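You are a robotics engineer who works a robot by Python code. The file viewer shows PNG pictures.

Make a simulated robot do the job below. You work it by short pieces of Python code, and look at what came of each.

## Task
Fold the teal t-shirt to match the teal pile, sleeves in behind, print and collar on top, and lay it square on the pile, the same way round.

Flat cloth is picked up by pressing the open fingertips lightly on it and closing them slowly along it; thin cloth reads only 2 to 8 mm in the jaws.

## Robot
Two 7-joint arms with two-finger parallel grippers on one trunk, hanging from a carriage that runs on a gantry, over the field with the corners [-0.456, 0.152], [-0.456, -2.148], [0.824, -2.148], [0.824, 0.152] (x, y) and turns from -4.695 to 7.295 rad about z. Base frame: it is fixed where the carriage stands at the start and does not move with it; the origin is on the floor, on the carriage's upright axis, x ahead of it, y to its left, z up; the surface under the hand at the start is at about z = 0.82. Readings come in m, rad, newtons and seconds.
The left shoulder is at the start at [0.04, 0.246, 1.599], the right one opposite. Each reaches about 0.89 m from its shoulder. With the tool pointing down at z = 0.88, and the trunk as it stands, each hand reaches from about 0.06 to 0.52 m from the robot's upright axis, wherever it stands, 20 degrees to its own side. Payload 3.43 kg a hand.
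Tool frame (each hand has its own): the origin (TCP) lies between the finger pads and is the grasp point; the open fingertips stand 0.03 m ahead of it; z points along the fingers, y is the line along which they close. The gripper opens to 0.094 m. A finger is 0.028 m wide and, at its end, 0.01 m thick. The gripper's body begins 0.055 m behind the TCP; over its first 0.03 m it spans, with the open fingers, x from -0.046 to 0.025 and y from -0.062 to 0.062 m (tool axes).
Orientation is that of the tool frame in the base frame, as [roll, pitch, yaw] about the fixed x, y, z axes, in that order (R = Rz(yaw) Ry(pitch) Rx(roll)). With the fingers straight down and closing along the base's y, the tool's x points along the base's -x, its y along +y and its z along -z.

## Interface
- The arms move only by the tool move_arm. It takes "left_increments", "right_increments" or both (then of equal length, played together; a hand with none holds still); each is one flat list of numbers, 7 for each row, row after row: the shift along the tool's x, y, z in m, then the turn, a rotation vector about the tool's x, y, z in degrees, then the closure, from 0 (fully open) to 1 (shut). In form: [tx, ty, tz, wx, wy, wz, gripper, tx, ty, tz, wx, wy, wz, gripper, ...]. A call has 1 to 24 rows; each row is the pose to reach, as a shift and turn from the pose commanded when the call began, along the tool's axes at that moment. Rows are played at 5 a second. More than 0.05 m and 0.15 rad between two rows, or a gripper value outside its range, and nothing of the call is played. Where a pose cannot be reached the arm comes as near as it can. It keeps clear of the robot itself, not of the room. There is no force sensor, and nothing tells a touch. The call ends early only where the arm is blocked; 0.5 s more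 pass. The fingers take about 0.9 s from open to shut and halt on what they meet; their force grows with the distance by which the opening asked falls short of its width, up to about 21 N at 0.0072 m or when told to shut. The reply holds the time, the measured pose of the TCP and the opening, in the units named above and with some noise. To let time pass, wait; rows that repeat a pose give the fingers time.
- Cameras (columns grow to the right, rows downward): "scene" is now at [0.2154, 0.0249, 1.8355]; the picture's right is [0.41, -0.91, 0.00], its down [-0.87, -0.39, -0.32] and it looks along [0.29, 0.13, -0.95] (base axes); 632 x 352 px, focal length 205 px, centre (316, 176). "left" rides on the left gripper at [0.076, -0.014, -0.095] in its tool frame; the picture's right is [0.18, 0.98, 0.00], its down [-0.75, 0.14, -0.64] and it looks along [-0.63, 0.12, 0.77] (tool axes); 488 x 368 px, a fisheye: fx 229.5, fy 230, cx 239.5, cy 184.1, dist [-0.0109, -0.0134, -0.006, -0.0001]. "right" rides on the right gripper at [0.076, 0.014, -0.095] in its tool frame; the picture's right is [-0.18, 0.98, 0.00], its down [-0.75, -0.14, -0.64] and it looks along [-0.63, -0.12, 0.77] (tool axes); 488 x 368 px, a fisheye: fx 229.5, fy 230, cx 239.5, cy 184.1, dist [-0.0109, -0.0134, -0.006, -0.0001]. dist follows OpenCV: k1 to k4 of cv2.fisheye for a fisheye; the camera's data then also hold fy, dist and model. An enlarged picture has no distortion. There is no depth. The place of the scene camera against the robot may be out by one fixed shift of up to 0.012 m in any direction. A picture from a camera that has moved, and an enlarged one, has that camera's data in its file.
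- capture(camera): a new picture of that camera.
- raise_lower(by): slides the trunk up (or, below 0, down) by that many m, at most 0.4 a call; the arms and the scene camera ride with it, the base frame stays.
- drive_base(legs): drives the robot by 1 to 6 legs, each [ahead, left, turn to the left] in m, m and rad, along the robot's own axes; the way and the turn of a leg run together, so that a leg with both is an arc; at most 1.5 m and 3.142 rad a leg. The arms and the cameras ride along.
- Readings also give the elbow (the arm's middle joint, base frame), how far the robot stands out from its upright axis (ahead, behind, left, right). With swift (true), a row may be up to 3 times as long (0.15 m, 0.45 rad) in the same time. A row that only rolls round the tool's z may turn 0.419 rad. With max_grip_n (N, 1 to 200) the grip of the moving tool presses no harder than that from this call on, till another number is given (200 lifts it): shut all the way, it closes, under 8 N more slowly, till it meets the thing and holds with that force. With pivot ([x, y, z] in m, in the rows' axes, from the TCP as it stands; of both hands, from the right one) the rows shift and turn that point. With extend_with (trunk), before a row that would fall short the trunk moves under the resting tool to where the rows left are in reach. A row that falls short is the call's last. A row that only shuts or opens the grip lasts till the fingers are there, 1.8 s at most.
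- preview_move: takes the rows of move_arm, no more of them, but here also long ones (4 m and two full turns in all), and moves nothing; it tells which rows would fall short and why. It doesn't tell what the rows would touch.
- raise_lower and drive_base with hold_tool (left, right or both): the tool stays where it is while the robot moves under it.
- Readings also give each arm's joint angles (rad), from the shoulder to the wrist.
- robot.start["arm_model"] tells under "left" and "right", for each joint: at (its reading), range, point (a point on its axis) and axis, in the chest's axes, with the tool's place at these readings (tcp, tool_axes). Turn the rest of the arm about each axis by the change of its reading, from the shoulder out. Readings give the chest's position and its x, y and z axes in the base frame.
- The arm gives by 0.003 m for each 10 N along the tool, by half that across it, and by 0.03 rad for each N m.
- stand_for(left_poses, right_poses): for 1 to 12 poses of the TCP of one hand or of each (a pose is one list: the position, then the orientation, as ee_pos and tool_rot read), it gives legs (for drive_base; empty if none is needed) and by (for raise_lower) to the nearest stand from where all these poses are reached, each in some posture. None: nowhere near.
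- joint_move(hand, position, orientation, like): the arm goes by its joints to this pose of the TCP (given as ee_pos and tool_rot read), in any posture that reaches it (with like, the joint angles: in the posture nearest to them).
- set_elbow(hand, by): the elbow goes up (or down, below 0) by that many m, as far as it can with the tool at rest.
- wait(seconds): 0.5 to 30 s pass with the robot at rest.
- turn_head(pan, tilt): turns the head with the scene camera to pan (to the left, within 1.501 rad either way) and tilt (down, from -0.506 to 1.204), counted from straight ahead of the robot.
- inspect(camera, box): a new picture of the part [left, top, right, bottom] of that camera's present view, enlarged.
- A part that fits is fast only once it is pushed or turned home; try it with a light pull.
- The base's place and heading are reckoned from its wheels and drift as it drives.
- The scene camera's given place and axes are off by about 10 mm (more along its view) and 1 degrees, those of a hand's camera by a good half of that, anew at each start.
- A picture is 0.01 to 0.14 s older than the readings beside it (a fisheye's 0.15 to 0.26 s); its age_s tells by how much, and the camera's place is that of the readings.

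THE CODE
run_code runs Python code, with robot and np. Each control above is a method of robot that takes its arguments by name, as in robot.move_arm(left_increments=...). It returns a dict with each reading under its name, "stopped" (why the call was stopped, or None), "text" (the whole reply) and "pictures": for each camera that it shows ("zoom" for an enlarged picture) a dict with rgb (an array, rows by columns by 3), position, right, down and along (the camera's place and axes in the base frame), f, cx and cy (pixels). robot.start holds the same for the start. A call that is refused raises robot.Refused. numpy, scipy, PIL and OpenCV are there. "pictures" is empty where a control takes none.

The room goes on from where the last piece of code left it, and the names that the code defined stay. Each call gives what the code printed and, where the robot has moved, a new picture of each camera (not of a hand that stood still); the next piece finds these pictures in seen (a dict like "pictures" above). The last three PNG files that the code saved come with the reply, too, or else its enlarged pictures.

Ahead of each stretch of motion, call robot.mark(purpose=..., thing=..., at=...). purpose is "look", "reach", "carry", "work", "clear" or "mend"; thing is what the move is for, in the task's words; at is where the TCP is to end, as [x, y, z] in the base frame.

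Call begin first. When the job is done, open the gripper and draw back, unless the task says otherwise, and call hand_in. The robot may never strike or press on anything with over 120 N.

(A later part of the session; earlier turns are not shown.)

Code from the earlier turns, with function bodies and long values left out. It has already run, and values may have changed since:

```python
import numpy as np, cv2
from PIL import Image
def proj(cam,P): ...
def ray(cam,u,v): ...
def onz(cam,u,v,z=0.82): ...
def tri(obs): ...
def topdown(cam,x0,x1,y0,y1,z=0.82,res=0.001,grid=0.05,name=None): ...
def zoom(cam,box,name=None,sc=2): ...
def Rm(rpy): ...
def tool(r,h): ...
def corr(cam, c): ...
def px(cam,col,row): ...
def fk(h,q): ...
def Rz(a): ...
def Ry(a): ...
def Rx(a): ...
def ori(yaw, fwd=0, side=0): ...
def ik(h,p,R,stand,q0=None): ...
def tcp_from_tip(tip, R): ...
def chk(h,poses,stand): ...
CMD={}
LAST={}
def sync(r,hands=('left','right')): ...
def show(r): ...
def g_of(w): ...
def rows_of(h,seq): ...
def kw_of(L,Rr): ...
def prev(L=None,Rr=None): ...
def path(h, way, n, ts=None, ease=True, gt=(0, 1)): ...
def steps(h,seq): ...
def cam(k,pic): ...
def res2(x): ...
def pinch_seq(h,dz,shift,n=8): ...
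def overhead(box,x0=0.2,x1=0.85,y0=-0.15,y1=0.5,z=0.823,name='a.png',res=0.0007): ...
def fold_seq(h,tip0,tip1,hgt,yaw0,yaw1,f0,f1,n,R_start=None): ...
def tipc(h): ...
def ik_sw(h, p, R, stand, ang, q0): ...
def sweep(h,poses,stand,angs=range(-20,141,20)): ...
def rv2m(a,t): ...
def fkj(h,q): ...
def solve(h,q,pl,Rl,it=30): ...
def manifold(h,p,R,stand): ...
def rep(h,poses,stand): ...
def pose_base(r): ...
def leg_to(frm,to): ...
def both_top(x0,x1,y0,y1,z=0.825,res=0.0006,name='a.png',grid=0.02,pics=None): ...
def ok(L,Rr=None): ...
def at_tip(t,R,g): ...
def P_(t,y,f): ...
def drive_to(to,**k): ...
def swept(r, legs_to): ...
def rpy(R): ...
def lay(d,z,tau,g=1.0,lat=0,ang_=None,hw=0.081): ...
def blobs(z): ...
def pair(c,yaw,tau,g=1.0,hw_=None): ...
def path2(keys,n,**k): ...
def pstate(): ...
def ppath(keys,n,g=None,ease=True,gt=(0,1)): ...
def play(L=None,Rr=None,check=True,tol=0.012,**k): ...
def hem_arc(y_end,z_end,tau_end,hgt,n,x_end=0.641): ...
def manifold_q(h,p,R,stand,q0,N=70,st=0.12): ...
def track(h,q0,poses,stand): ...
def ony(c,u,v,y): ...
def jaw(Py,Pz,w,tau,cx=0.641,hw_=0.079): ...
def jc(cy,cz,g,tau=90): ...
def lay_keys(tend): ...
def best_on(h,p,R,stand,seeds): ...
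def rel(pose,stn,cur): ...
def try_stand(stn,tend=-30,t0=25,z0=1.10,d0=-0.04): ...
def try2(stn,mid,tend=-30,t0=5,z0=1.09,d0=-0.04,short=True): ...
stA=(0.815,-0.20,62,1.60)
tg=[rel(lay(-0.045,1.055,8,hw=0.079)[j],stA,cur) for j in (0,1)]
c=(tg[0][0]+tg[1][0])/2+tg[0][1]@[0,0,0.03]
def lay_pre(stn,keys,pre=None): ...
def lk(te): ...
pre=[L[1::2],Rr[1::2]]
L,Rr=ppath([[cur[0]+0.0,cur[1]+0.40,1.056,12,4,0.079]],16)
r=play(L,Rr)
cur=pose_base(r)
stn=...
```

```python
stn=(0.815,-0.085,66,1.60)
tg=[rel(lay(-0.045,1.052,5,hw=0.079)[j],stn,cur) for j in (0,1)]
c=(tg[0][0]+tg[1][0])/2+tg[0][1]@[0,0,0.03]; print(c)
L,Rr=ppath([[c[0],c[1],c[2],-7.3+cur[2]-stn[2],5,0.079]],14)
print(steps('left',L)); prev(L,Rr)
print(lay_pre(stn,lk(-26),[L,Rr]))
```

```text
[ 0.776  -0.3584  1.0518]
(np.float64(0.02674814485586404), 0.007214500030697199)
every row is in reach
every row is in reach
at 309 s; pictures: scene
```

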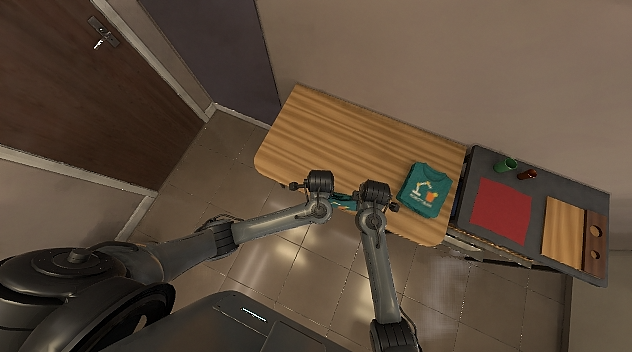

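```python
r=play(L,Rr); cur=pose_base(r)
print(lay_pre(stn,lk(-26)))
zl=zoom('left',[170,40,320,200],'a.png'); zr=zoom('right',[160,40,310,200],'b.png')
print(swept(r,[stn[:3]]))
```

```text
t 314.8 stopped None base [0.6421, -0.5034, 1.563] chest [0.6408, -0.5035, 1.5998] out [0.269, 0.27, 0.347, 0.346]
  left [ 0.7053 -0.3836  1.0826] dev [ 4.3 -0.4  0.9] ang 0.6 w 0.0076 q [0.11, 0.225, -1.55, 1.89, 0.269, -1.698, 0.01] elb [0.3484, -0.425, 1.2662]
  right [ 0.855  -0.3398  1.0827] dev [ 2.5 -1.3  1. ] ang 0.3 w 0.0087 q [-0.859, 0.136, -0.218, 2.283, 0.3, -1.319, -1.913] elb [0.9252, -0.7006, 1.3589]
every row is in reach
leg [ 0.449 -0.083 -0.414] end [ 0.815 -0.085 66.   ]
max y [ 0.05  0.1  -0.02 -0.   -0.15 -0.38 -0.04 -0.02] 
max x [0.61 0.58 0.92 0.92 1.06 1.   1.07 1.08] 
min y [-0.43 -0.4  -0.38 -0.36 -0.45 -0.68 -0.34 -0.32] 
min x [0.4  0.36 0.72 0.71 0.89 0.93 0.87 0.86] 
z [1.6  1.26 1.27 1.08 1.6  1.36 1.27 1.08]
None
at 316 s; pictures: scene, right, left, a.png, b.png
```

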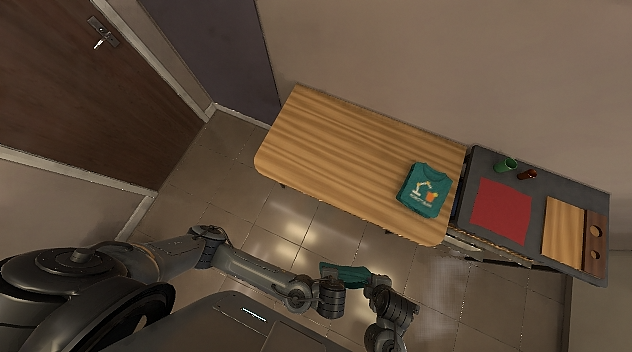

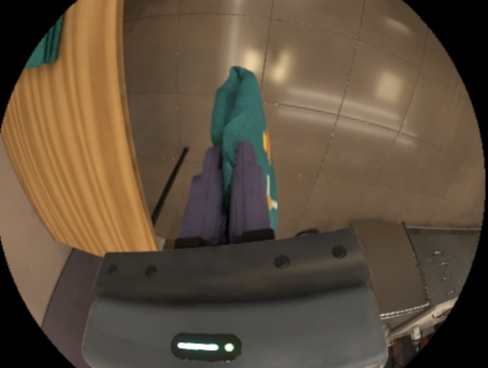

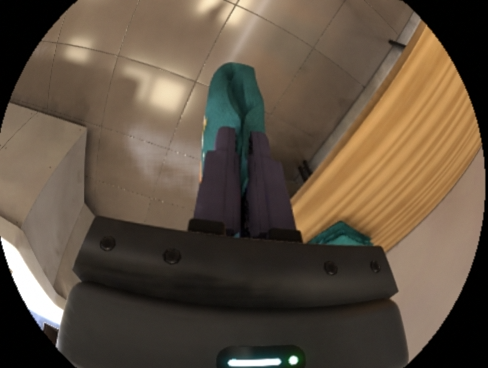

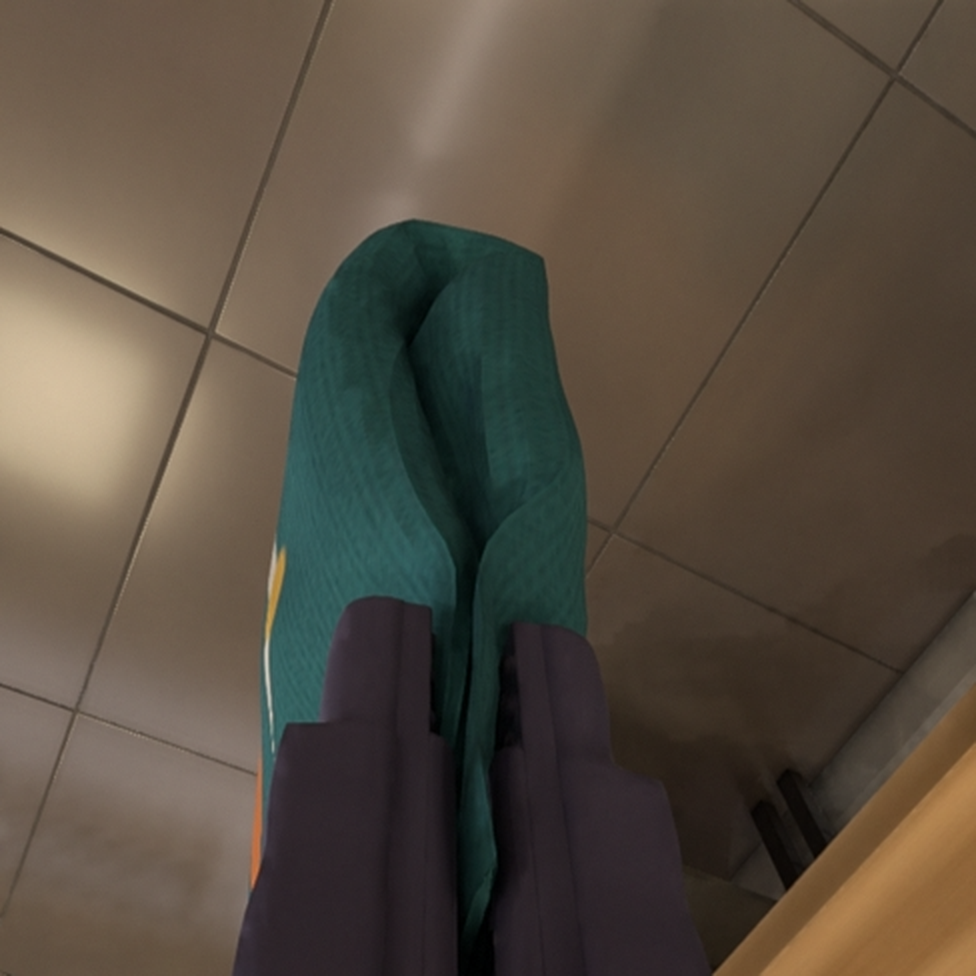

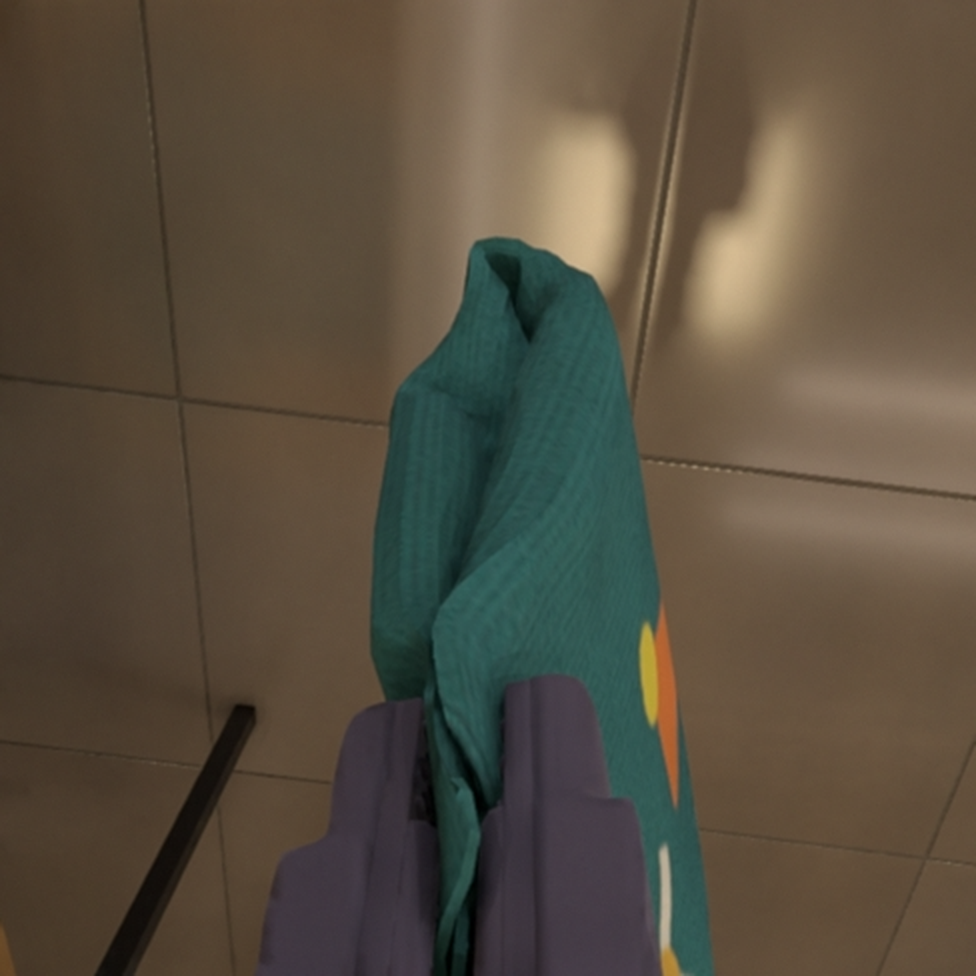

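```python
robot.mark(purpose='carry',thing='teal t-shirt',at=[1.026,0.223,0.92])
r=drive_to(list(stn[:3])); cur=pose_base(r); print(pstate())
both_top(0.86,1.2,-0.06,0.34,z=0.872,res=0.0005,name='b.png',grid=0.02)
sc=robot.capture(camera='scene')['pictures']['scene']; print(proj(cam('scene',sc),np.array([1.016,0.156,0.872])))
```

```text
t 318.5 stopped None base [0.8144, -0.0802, 1.157] chest [0.8153, -0.0825, 1.6004] out [0.27, 0.27, 0.347, 0.347]
  left [0.9207 0.0036 1.0826] dev [0. 0. 0.] ang 0.0 w 0.0076 q [0.108, 0.225, -1.548, 1.89, 0.269, -1.696, 0.009] elb [0.5792, 0.1048, 1.2646]
  right [ 1.0741 -0.0164  1.0823] dev [0. 0. 0.] ang 0.0 w 0.0088 q [-0.857, 0.136, -0.218, 2.283, 0.3, -1.321, -1.913] elb [0.9997, -0.3739, 1.3592]
[ 0.8153 -0.0825 66.6291  1.6004]
[np.float64(0.997662277460768), np.float64(-0.003834172859097095), np.float64(1.0525613533867237), np.float64(-7.371557888369367), np.float64(4.783692821564263), np.float64(0.07745232716904568)]
[342.637 233.785]
at 319 s; pictures: scene, right, left, b.png
```

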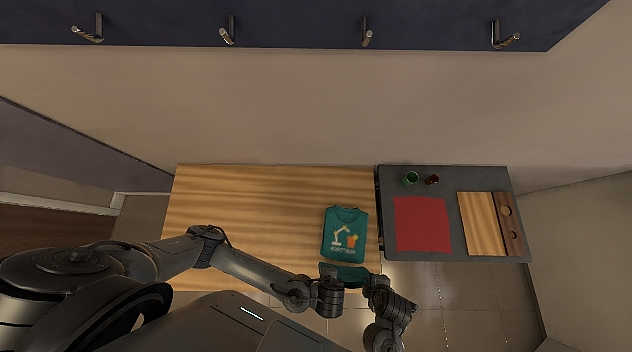

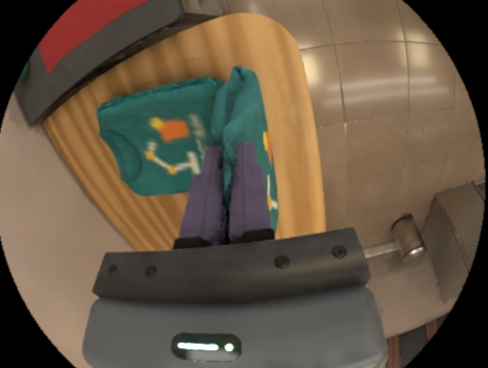

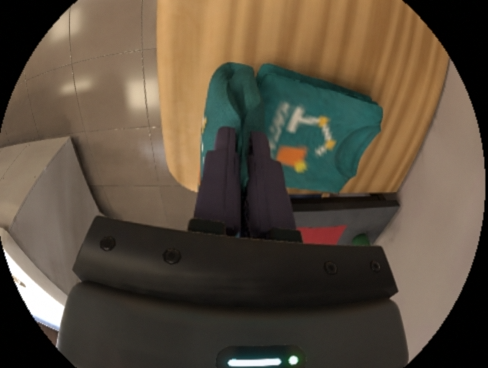

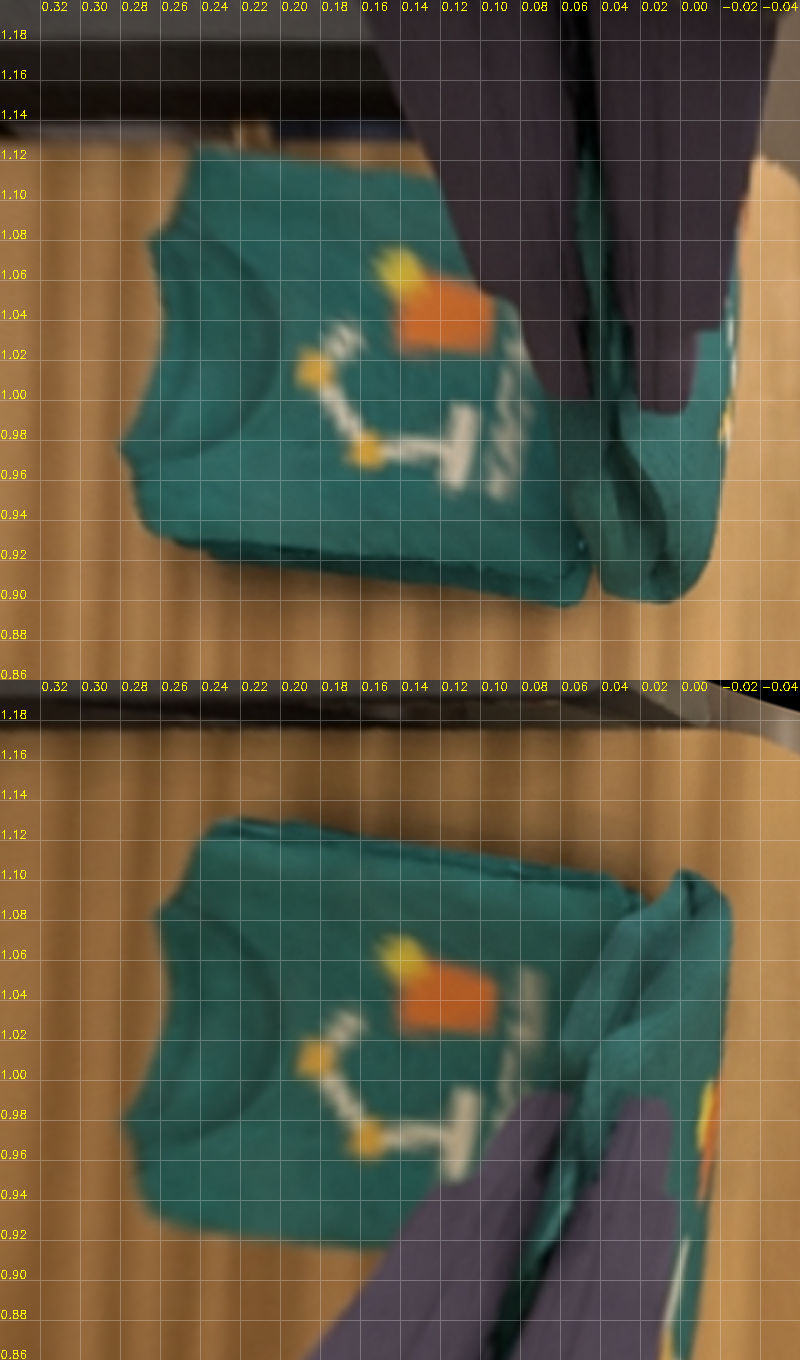

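```python
C_end=np.array([1.003,0.035,0.0]); ang=-7.0
U=Rz(ang)@[0,1,0]; V=Rz(ang)@[1,0,0]
def K(d,z,tau,lat=-0.002,hw_=0.078,a=None):
    c=C_end+U*d+V*lat; return [c[0],c[1],z,ang if a is None else a,tau,hw_]
L,Rr=ppath([K(-0.005,1.047,4),K(0.05,1.005,-3),K(0.10,0.958,-12),K(0.15,0.915,-21)],16)
print(steps('left',L))
ext=[lay(0.183,0.893,-26,hw=0.078),lay(0.225,0.93,-26,hw=0.078)]
prev(L+[e[0] for e in ext],Rr+[e[1] for e in ext])
```

```text
(np.float64(0.019598057244222273), 0.042053669568768465)
every row is in reach
at 319 s; pictures: scene
```

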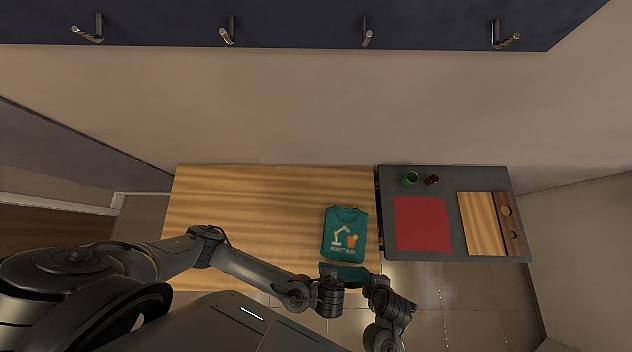

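```python
L,Rr=ppath([K(-0.003,1.048,4),K(0.05,1.018,-4),K(0.10,0.977,-13),K(0.148,0.926,-21)],16)
t=robot.preview_move(**kw_of(L+[e[0] for e in ext],Rr+[e[1] for e in ext]))['text']; print(t)
assert 'every row' in t
r=play(L,Rr)
both_top(0.86,1.2,-0.06,0.34,z=0.89,res=0.0005,name='b.png',grid=0.02)
zc=zoom('scene',[295,185,395,290],'a.png')
```

```text
every row is in reach
t 324.0 stopped None base [0.8146, -0.0798, 1.157] chest [0.8155, -0.0822, 1.6006] out [0.475, 0.094, 0.313, 0.306]
  left [0.9429 0.2018 0.9534] dev [-0.  -0.5 -0.6] ang 0.4 w 0.0076 q [0.113, -0.182, -0.278, 1.04, -0.77, -1.475, -0.211] elb [0.6958, 0.0851, 1.2751]
  right [1.0966 0.1833 0.9545] dev [-1.2 -0.   0.5] ang 0.3 w 0.0088 q [0.086, -0.03, -0.326, 1.183, 0.22, -1.639, -1.756] elb [1.0624, -0.083, 1.2641]
at 324 s; pictures: scene, right, left, b.png, a.png
```

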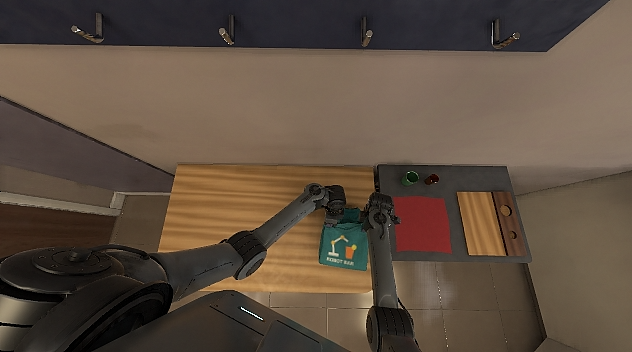

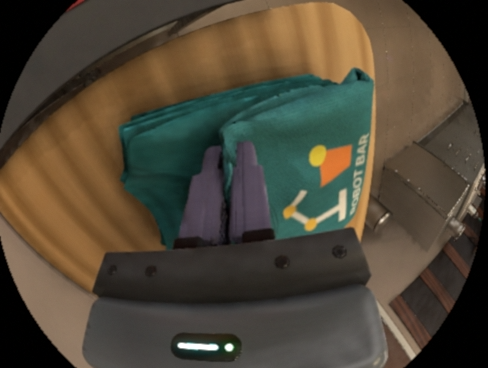

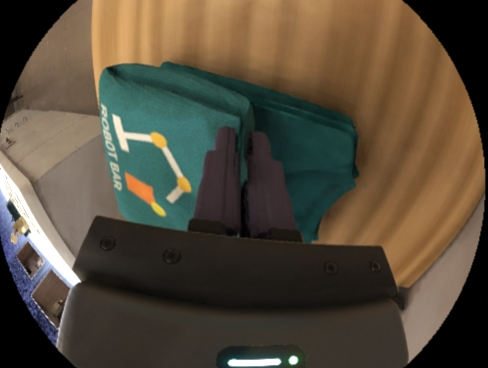

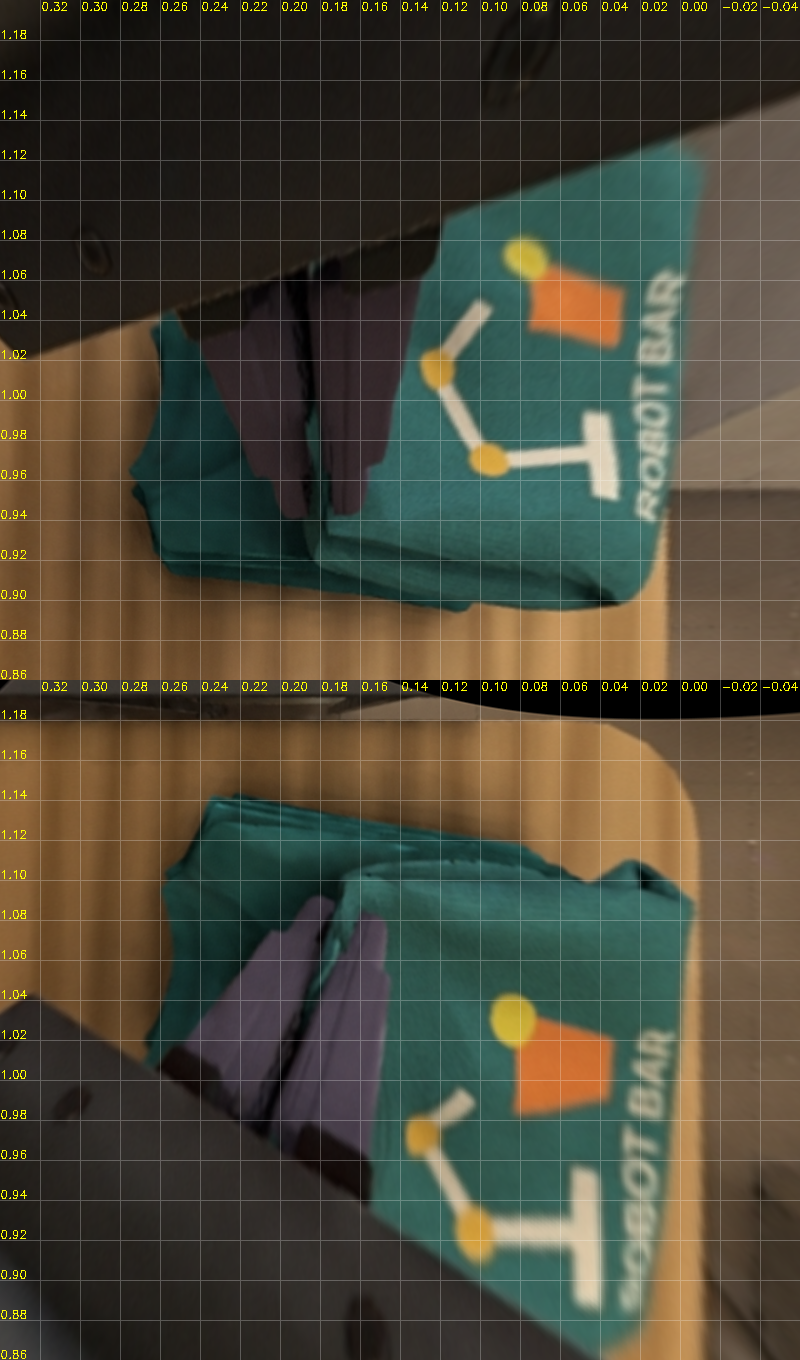

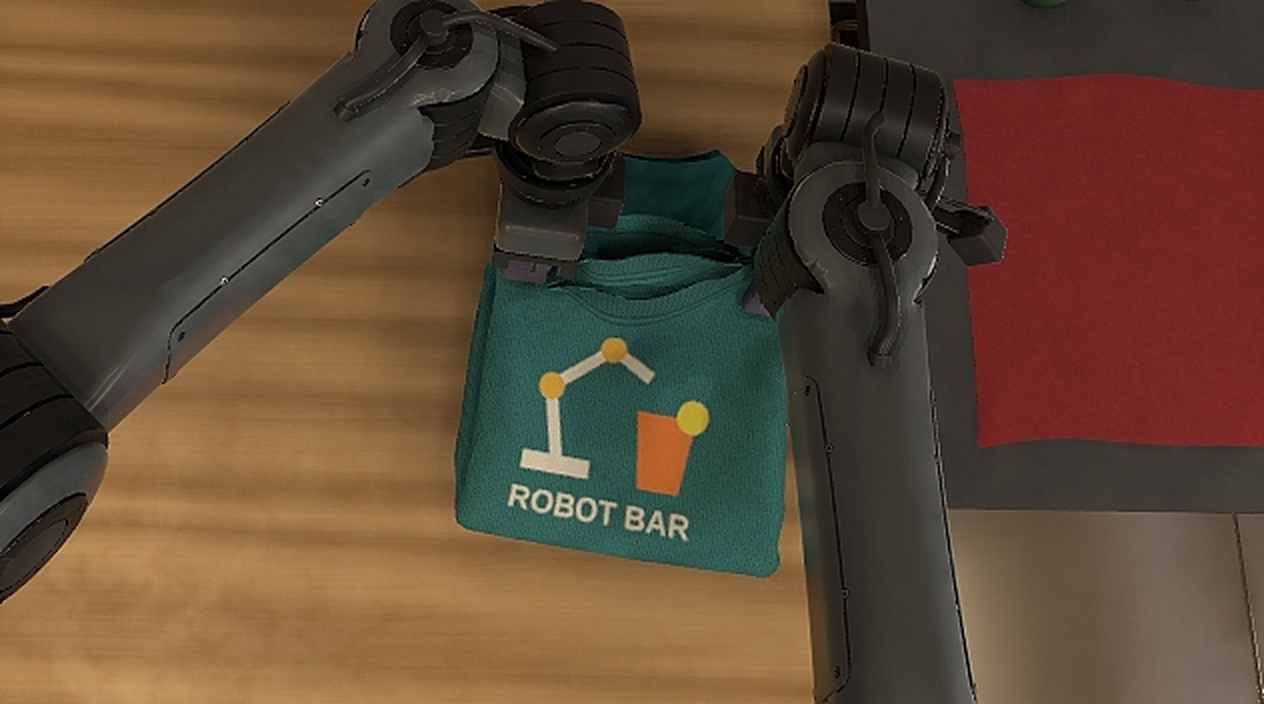

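```python
L,Rr=ppath([K(0.167,0.908,-24),K(0.184,0.896,-27)],6)
r=play(L,Rr)
zc=zoom('scene',[295,185,395,290],'c.png')
a1=topdown(cam('scene',zc),0.86,1.2,-0.03,0.33,z=0.892,res=0.0005,grid=0.02)
a0=topdown(cam('scene',sc),0.86,1.2,-0.03,0.33,z=0.868,res=0.0005,grid=0.02)
Image.fromarray(np.vstack([a0,a1])).save('a.png')
zl=zoom('left',[80,30,380,240]); zr=zoom('right',[110,30,400,240])
Image.fromarray(np.hstack([zl['rgb'],zr['rgb']])).resize((1600,800),Image.LANCZOS).save('b.png')
```

```text
t 326.0 stopped None base [0.8146, -0.0798, 1.157] chest [0.8155, -0.0824, 1.6009] out [0.532, 0.094, 0.314, 0.31]
  left [0.9493 0.2395 0.9238] dev [ 1.6 -1.4  1.1] ang 0.3 w 0.0082 q [0.424, -0.197, -0.251, 0.494, -0.716, -1.278, -0.309] elb [0.7386, 0.1728, 1.3119]
  right [1.103  0.2198 0.9209] dev [ 0.5 -2.1 -1.8] ang 0.5 w 0.0088 q [0.375, -0.126, -0.272, 0.646, 0.164, -1.506, -1.719] elb [1.0725, 0.0177, 1.301]
at 326 s; pictures: scene, right, left, c.png, a.png, b.png
```

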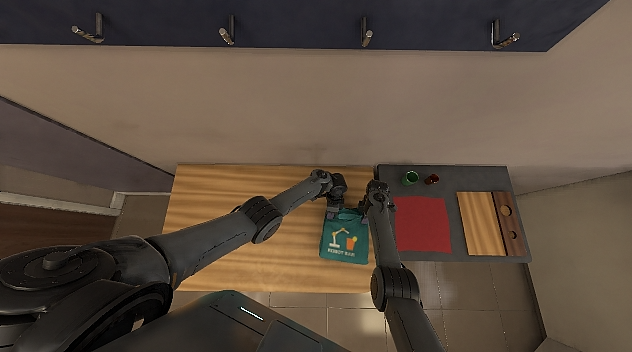

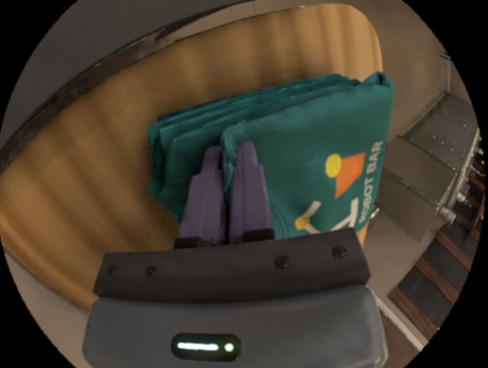

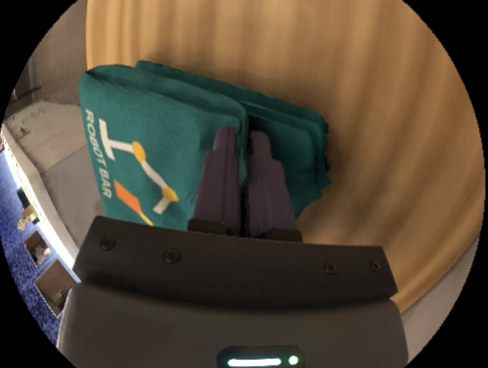

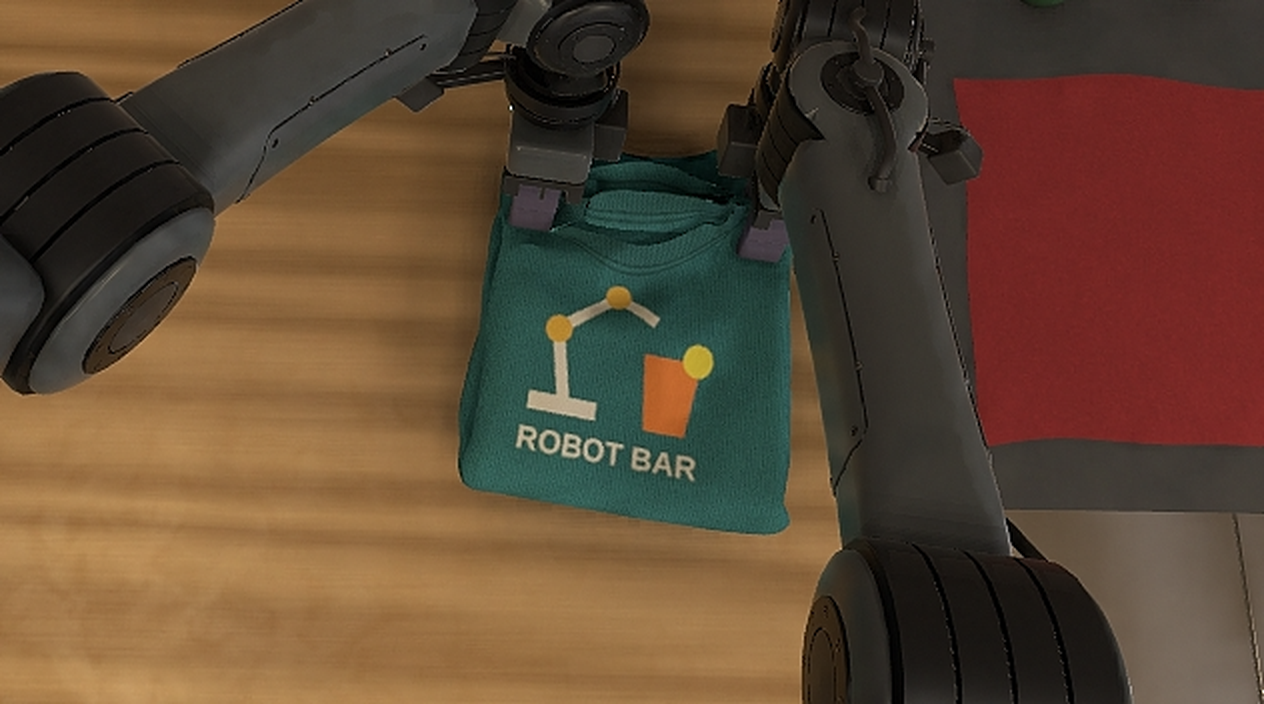

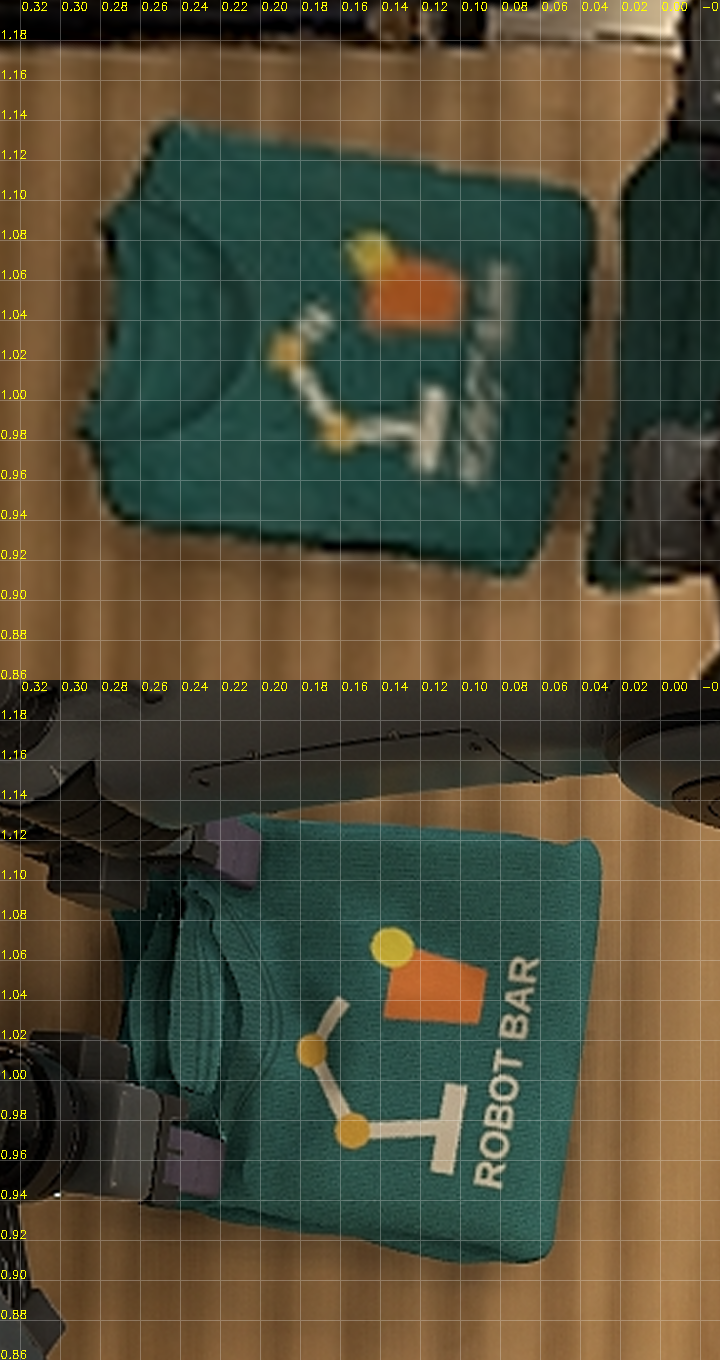

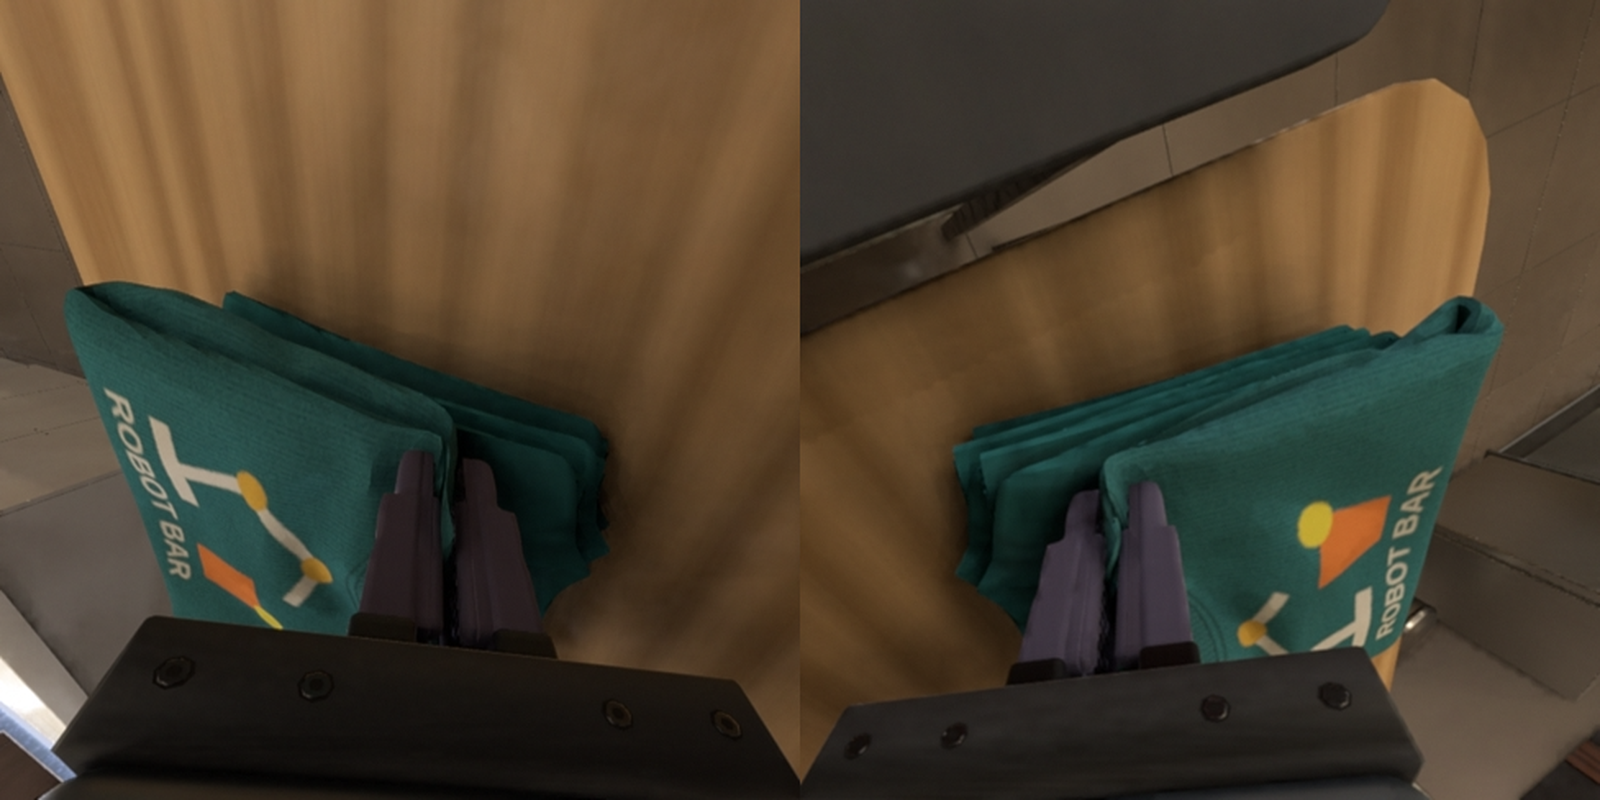

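```python
def LK(d,z,tau,w=None): return lay(d,z,tau,1.0 if w is None else g_of(w),lat=-0.002,hw=0.078)
s1=[LK(0.187,0.896,-27),LK(0.189,0.895,-27),LK(0.189,0.895,-27,0.03)]
s2=[LK(0.195,0.894,-27,0.042),LK(0.204,0.894,-26,0.05),LK(0.214,0.895,-23,0.05),LK(0.227,0.897,-19,0.05),LK(0.242,0.90,-14,0.05),LK(0.257,0.904,-9,0.05),LK(0.271,0.91,-4,0.05),LK(0.281,0.922,0,0.05),LK(0.286,0.94,2,0.05),LK(0.286,0.96,3,0.05)]
S=s1+s2
t=robot.preview_move(**kw_of([a[0] for a in S],[a[1] for a in S]))['text']; print(t)
for k in (3,8,10,12):
    print(k,[ (np.round(max(M,key=lambda m:m[2][3,1])[2][3],2) if M else None) for M in [[m for m in manifold_q('left',S[k][0][0],S[k][0][1],tuple(cur),LAST['r']['left_joint angles'],N=40,st=0.15) if m[1]>0]]])
```

```text
every row is in reach
3 [array([0.78, 0.22, 1.36])]
8 [array([0.78, 0.28, 1.42])]
10 [array([0.77, 0.3 , 1.43])]
12 [array([0.75, 0.32, 1.46])]
at 326 s; pictures: scene
```

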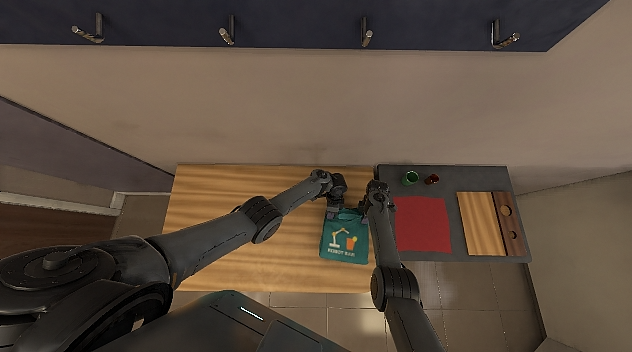

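```python
r=play([a[0] for a in s1],[a[1] for a in s1])
robot.mark(purpose='clear',thing='teal t-shirt',at=((s2[-1][0][0]+s2[-1][1][0])/2).tolist())
r=play([a[0] for a in s2],[a[1] for a in s2])
zc=zoom('scene',[295,185,395,290],'c.png')
a1=topdown(cam('scene',zc),0.86,1.2,-0.03,0.33,z=0.892,res=0.0005,grid=0.02)
Image.fromarray(np.vstack([a0,a1])).save('a.png')
zl=zoom('left',[10,30,300,240]); zr=zoom('right',[180,30,470,240])
Image.fromarray(np.hstack([zl['rgb'],zr['rgb']])).resize((1600,800),Image.LANCZOS).save('b.png')
```

```text
t 331.5 stopped None base [0.8146, -0.0798, 1.157] chest [0.8155, -0.0822, 1.6009] out [0.538, 0.094, 0.314, 0.311]
  left [0.9464 0.2455 0.9216] dev [-1.9 -0.4 -0.1] ang 0.3 w 0.0302 q [0.45, -0.199, -0.246, 0.45, -0.689, -1.262, -0.342] elb [0.7437, 0.1797, 1.3184]
  right [1.1024 0.2263 0.9205] dev [-0.7 -0.5 -1.2] ang 0.4 w 0.0302 q [0.407, -0.134, -0.257, 0.592, 0.152, -1.487, -1.716] elb [1.0707, 0.0267, 1.3067]
t 334.0 stopped None base [0.8146, -0.0798, 1.157] chest [0.8155, -0.0822, 1.6002] out [0.527, 0.094, 0.316, 0.309]
  left [0.9581 0.3271 0.989 ] dev [-0.2  0.  -1. ] ang 0.2 w 0.0504 q [0.281, 0.024, -0.618, 1.166, -0.569, -1.309, -0.133] elb [0.6615, 0.1537, 1.2824]
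  right [1.1123 0.308  0.9889] dev [-0.8 -0.  -1.1] ang 0.3 w 0.0503 q [0.18, -0.098, -0.265, 1.192, 0.208, -1.337, -1.785] elb [1.0509, -0.0455, 1.2741]
at 334 s; pictures: scene, right, left, c.png, a.png, b.png
```

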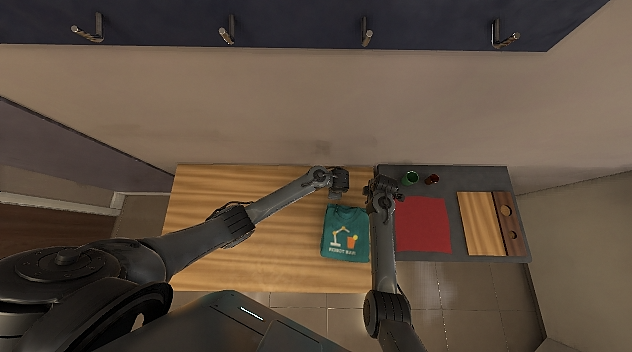

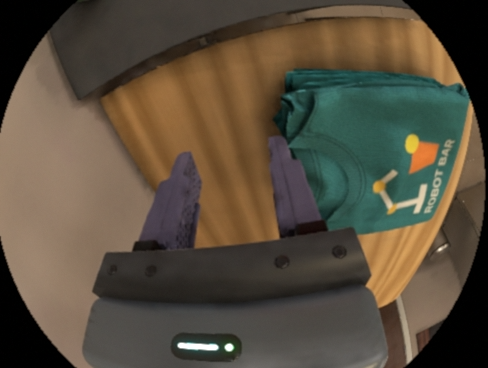

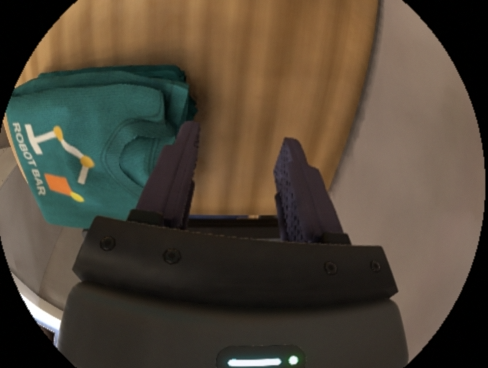

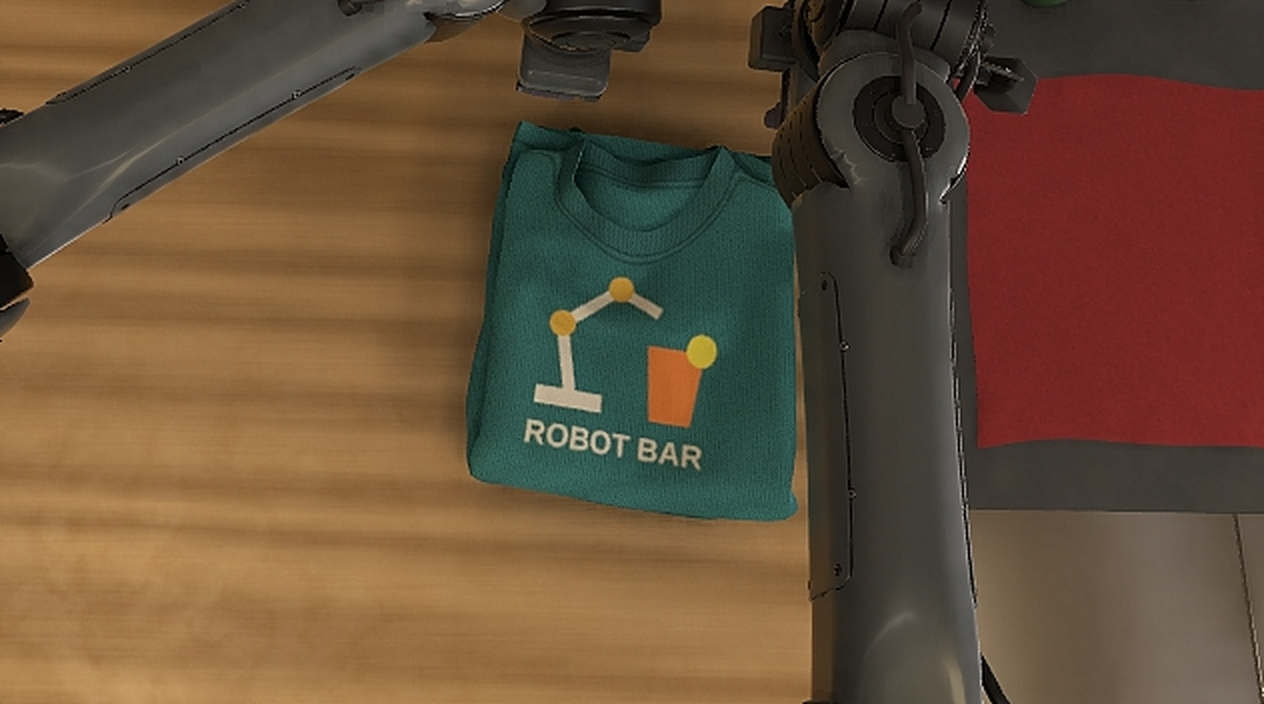

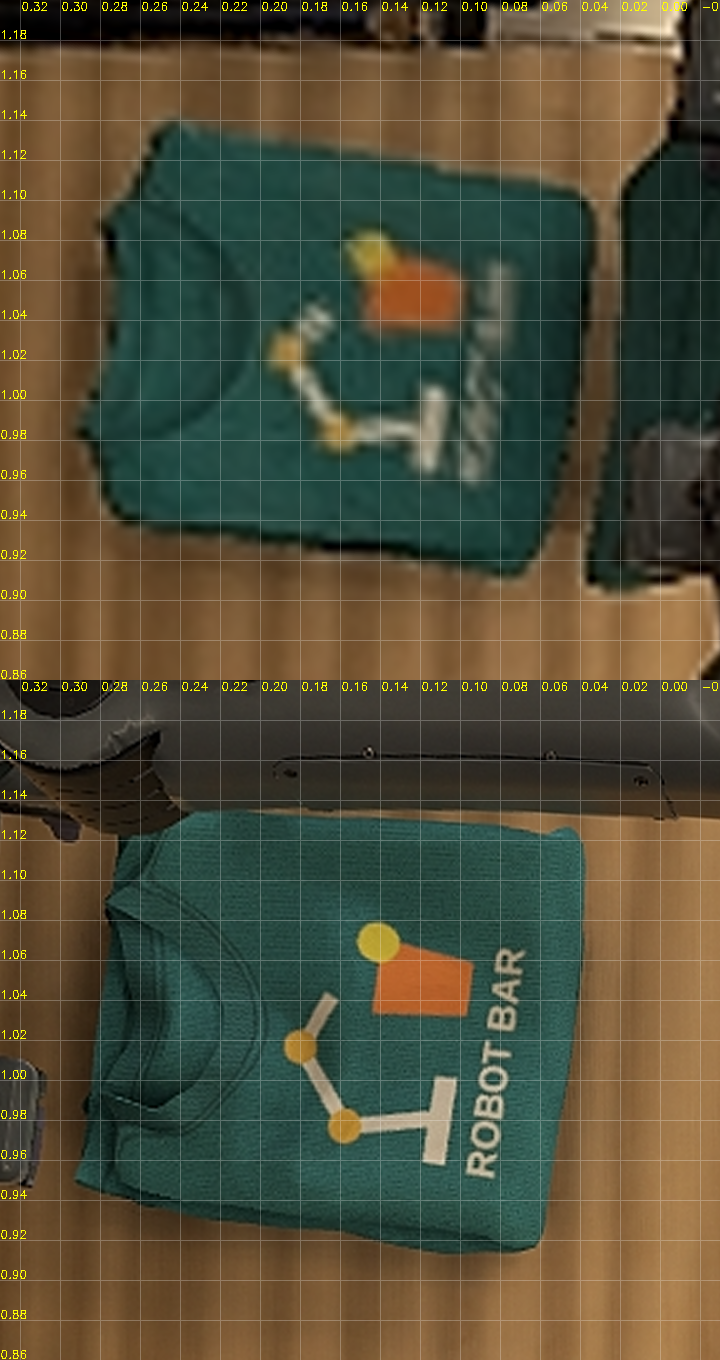

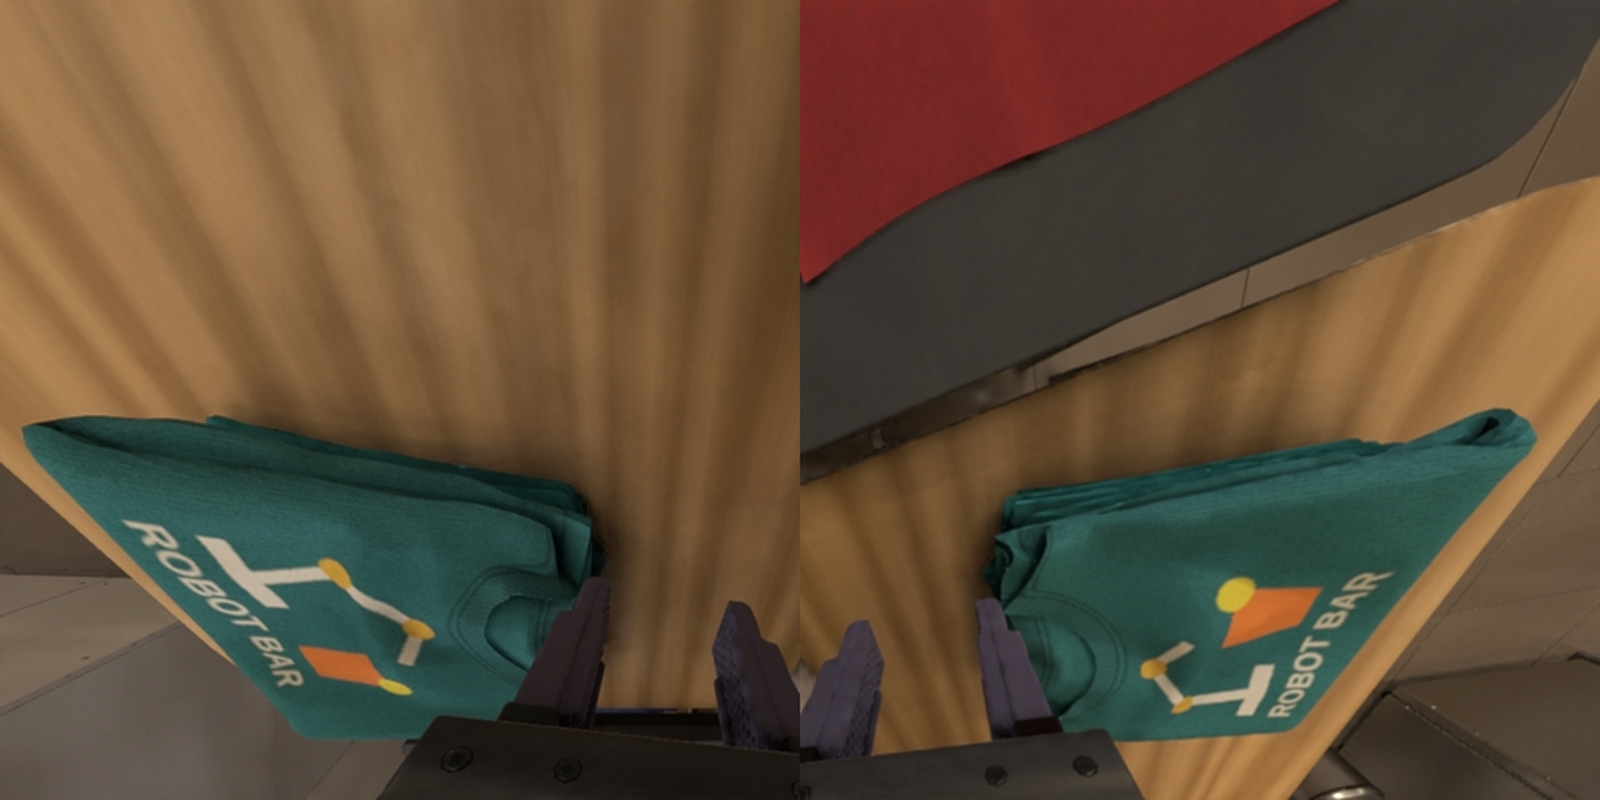

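```python
zl=zoom('left',[10,70,190,230]); zr=zoom('right',[290,70,470,240])
def blobs(z,f):
    im=z['rgb'].astype(int); m=f(im).astype(np.uint8)
    n,lab,stt,cen=cv2.connectedComponentsWithStats(m); return [(round(cen[i][0],1),round(cen[i][1],1),int(stt[i,4])) for i in range(1,n) if stt[i,4]>40]
import cv2
amber=lambda im:(im[...,0]>im[...,2]+55)&(im[...,1]>im[...,0]*0.62)&(im[...,0]>110)
print(blobs(zl,amber)); print(blobs(zr,amber))
Image.fromarray(np.hstack([zl['rgb'],zr['rgb']])).resize((1952,976),Image.LANCZOS).save('b.png')
```

```text
[(np.float64(235.2), np.float64(136.2), 127321), (np.float64(474.1), np.float64(330.5), 2089), (np.float64(211.2), np.float64(361.0), 220), (np.float64(443.8), np.float64(422.9), 524), (np.float64(422.8), np.float64(415.5), 646), (np.float64(262.8), np.float64(396.7), 171), (np.float64(231.1), np.float64(425.7), 251), (np.float64(396.1), np.float64(427.6), 325)]
[(np.float64(366.0), np.float64(255.0), 35597), (np.float64(173.9), np.float64(255.8), 464), (np.float64(116.3), np.float64(279.1), 810), (np.float64(83.6), np.float64(312.1), 1004), (np.float64(56.4), np.float64(337.5), 1260), (np.float64(31.4), np.float64(362.1), 3306), (np.float64(271.3), np.float64(365.8), 527), (np.float64(8.6), np.float64(383.1), 333), (np.float64(90.2), np.float64(429.2), 511), (np.float64(215.2), np.float64(407.6), 153), (np.float64(108.2), np.float64(434.7), 289), (np.float64(233.5), np.float64(429.4), 85), (np.float64(51.2), np.float64(451.0), 166)]
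at 334 s; pictures: b.png
```

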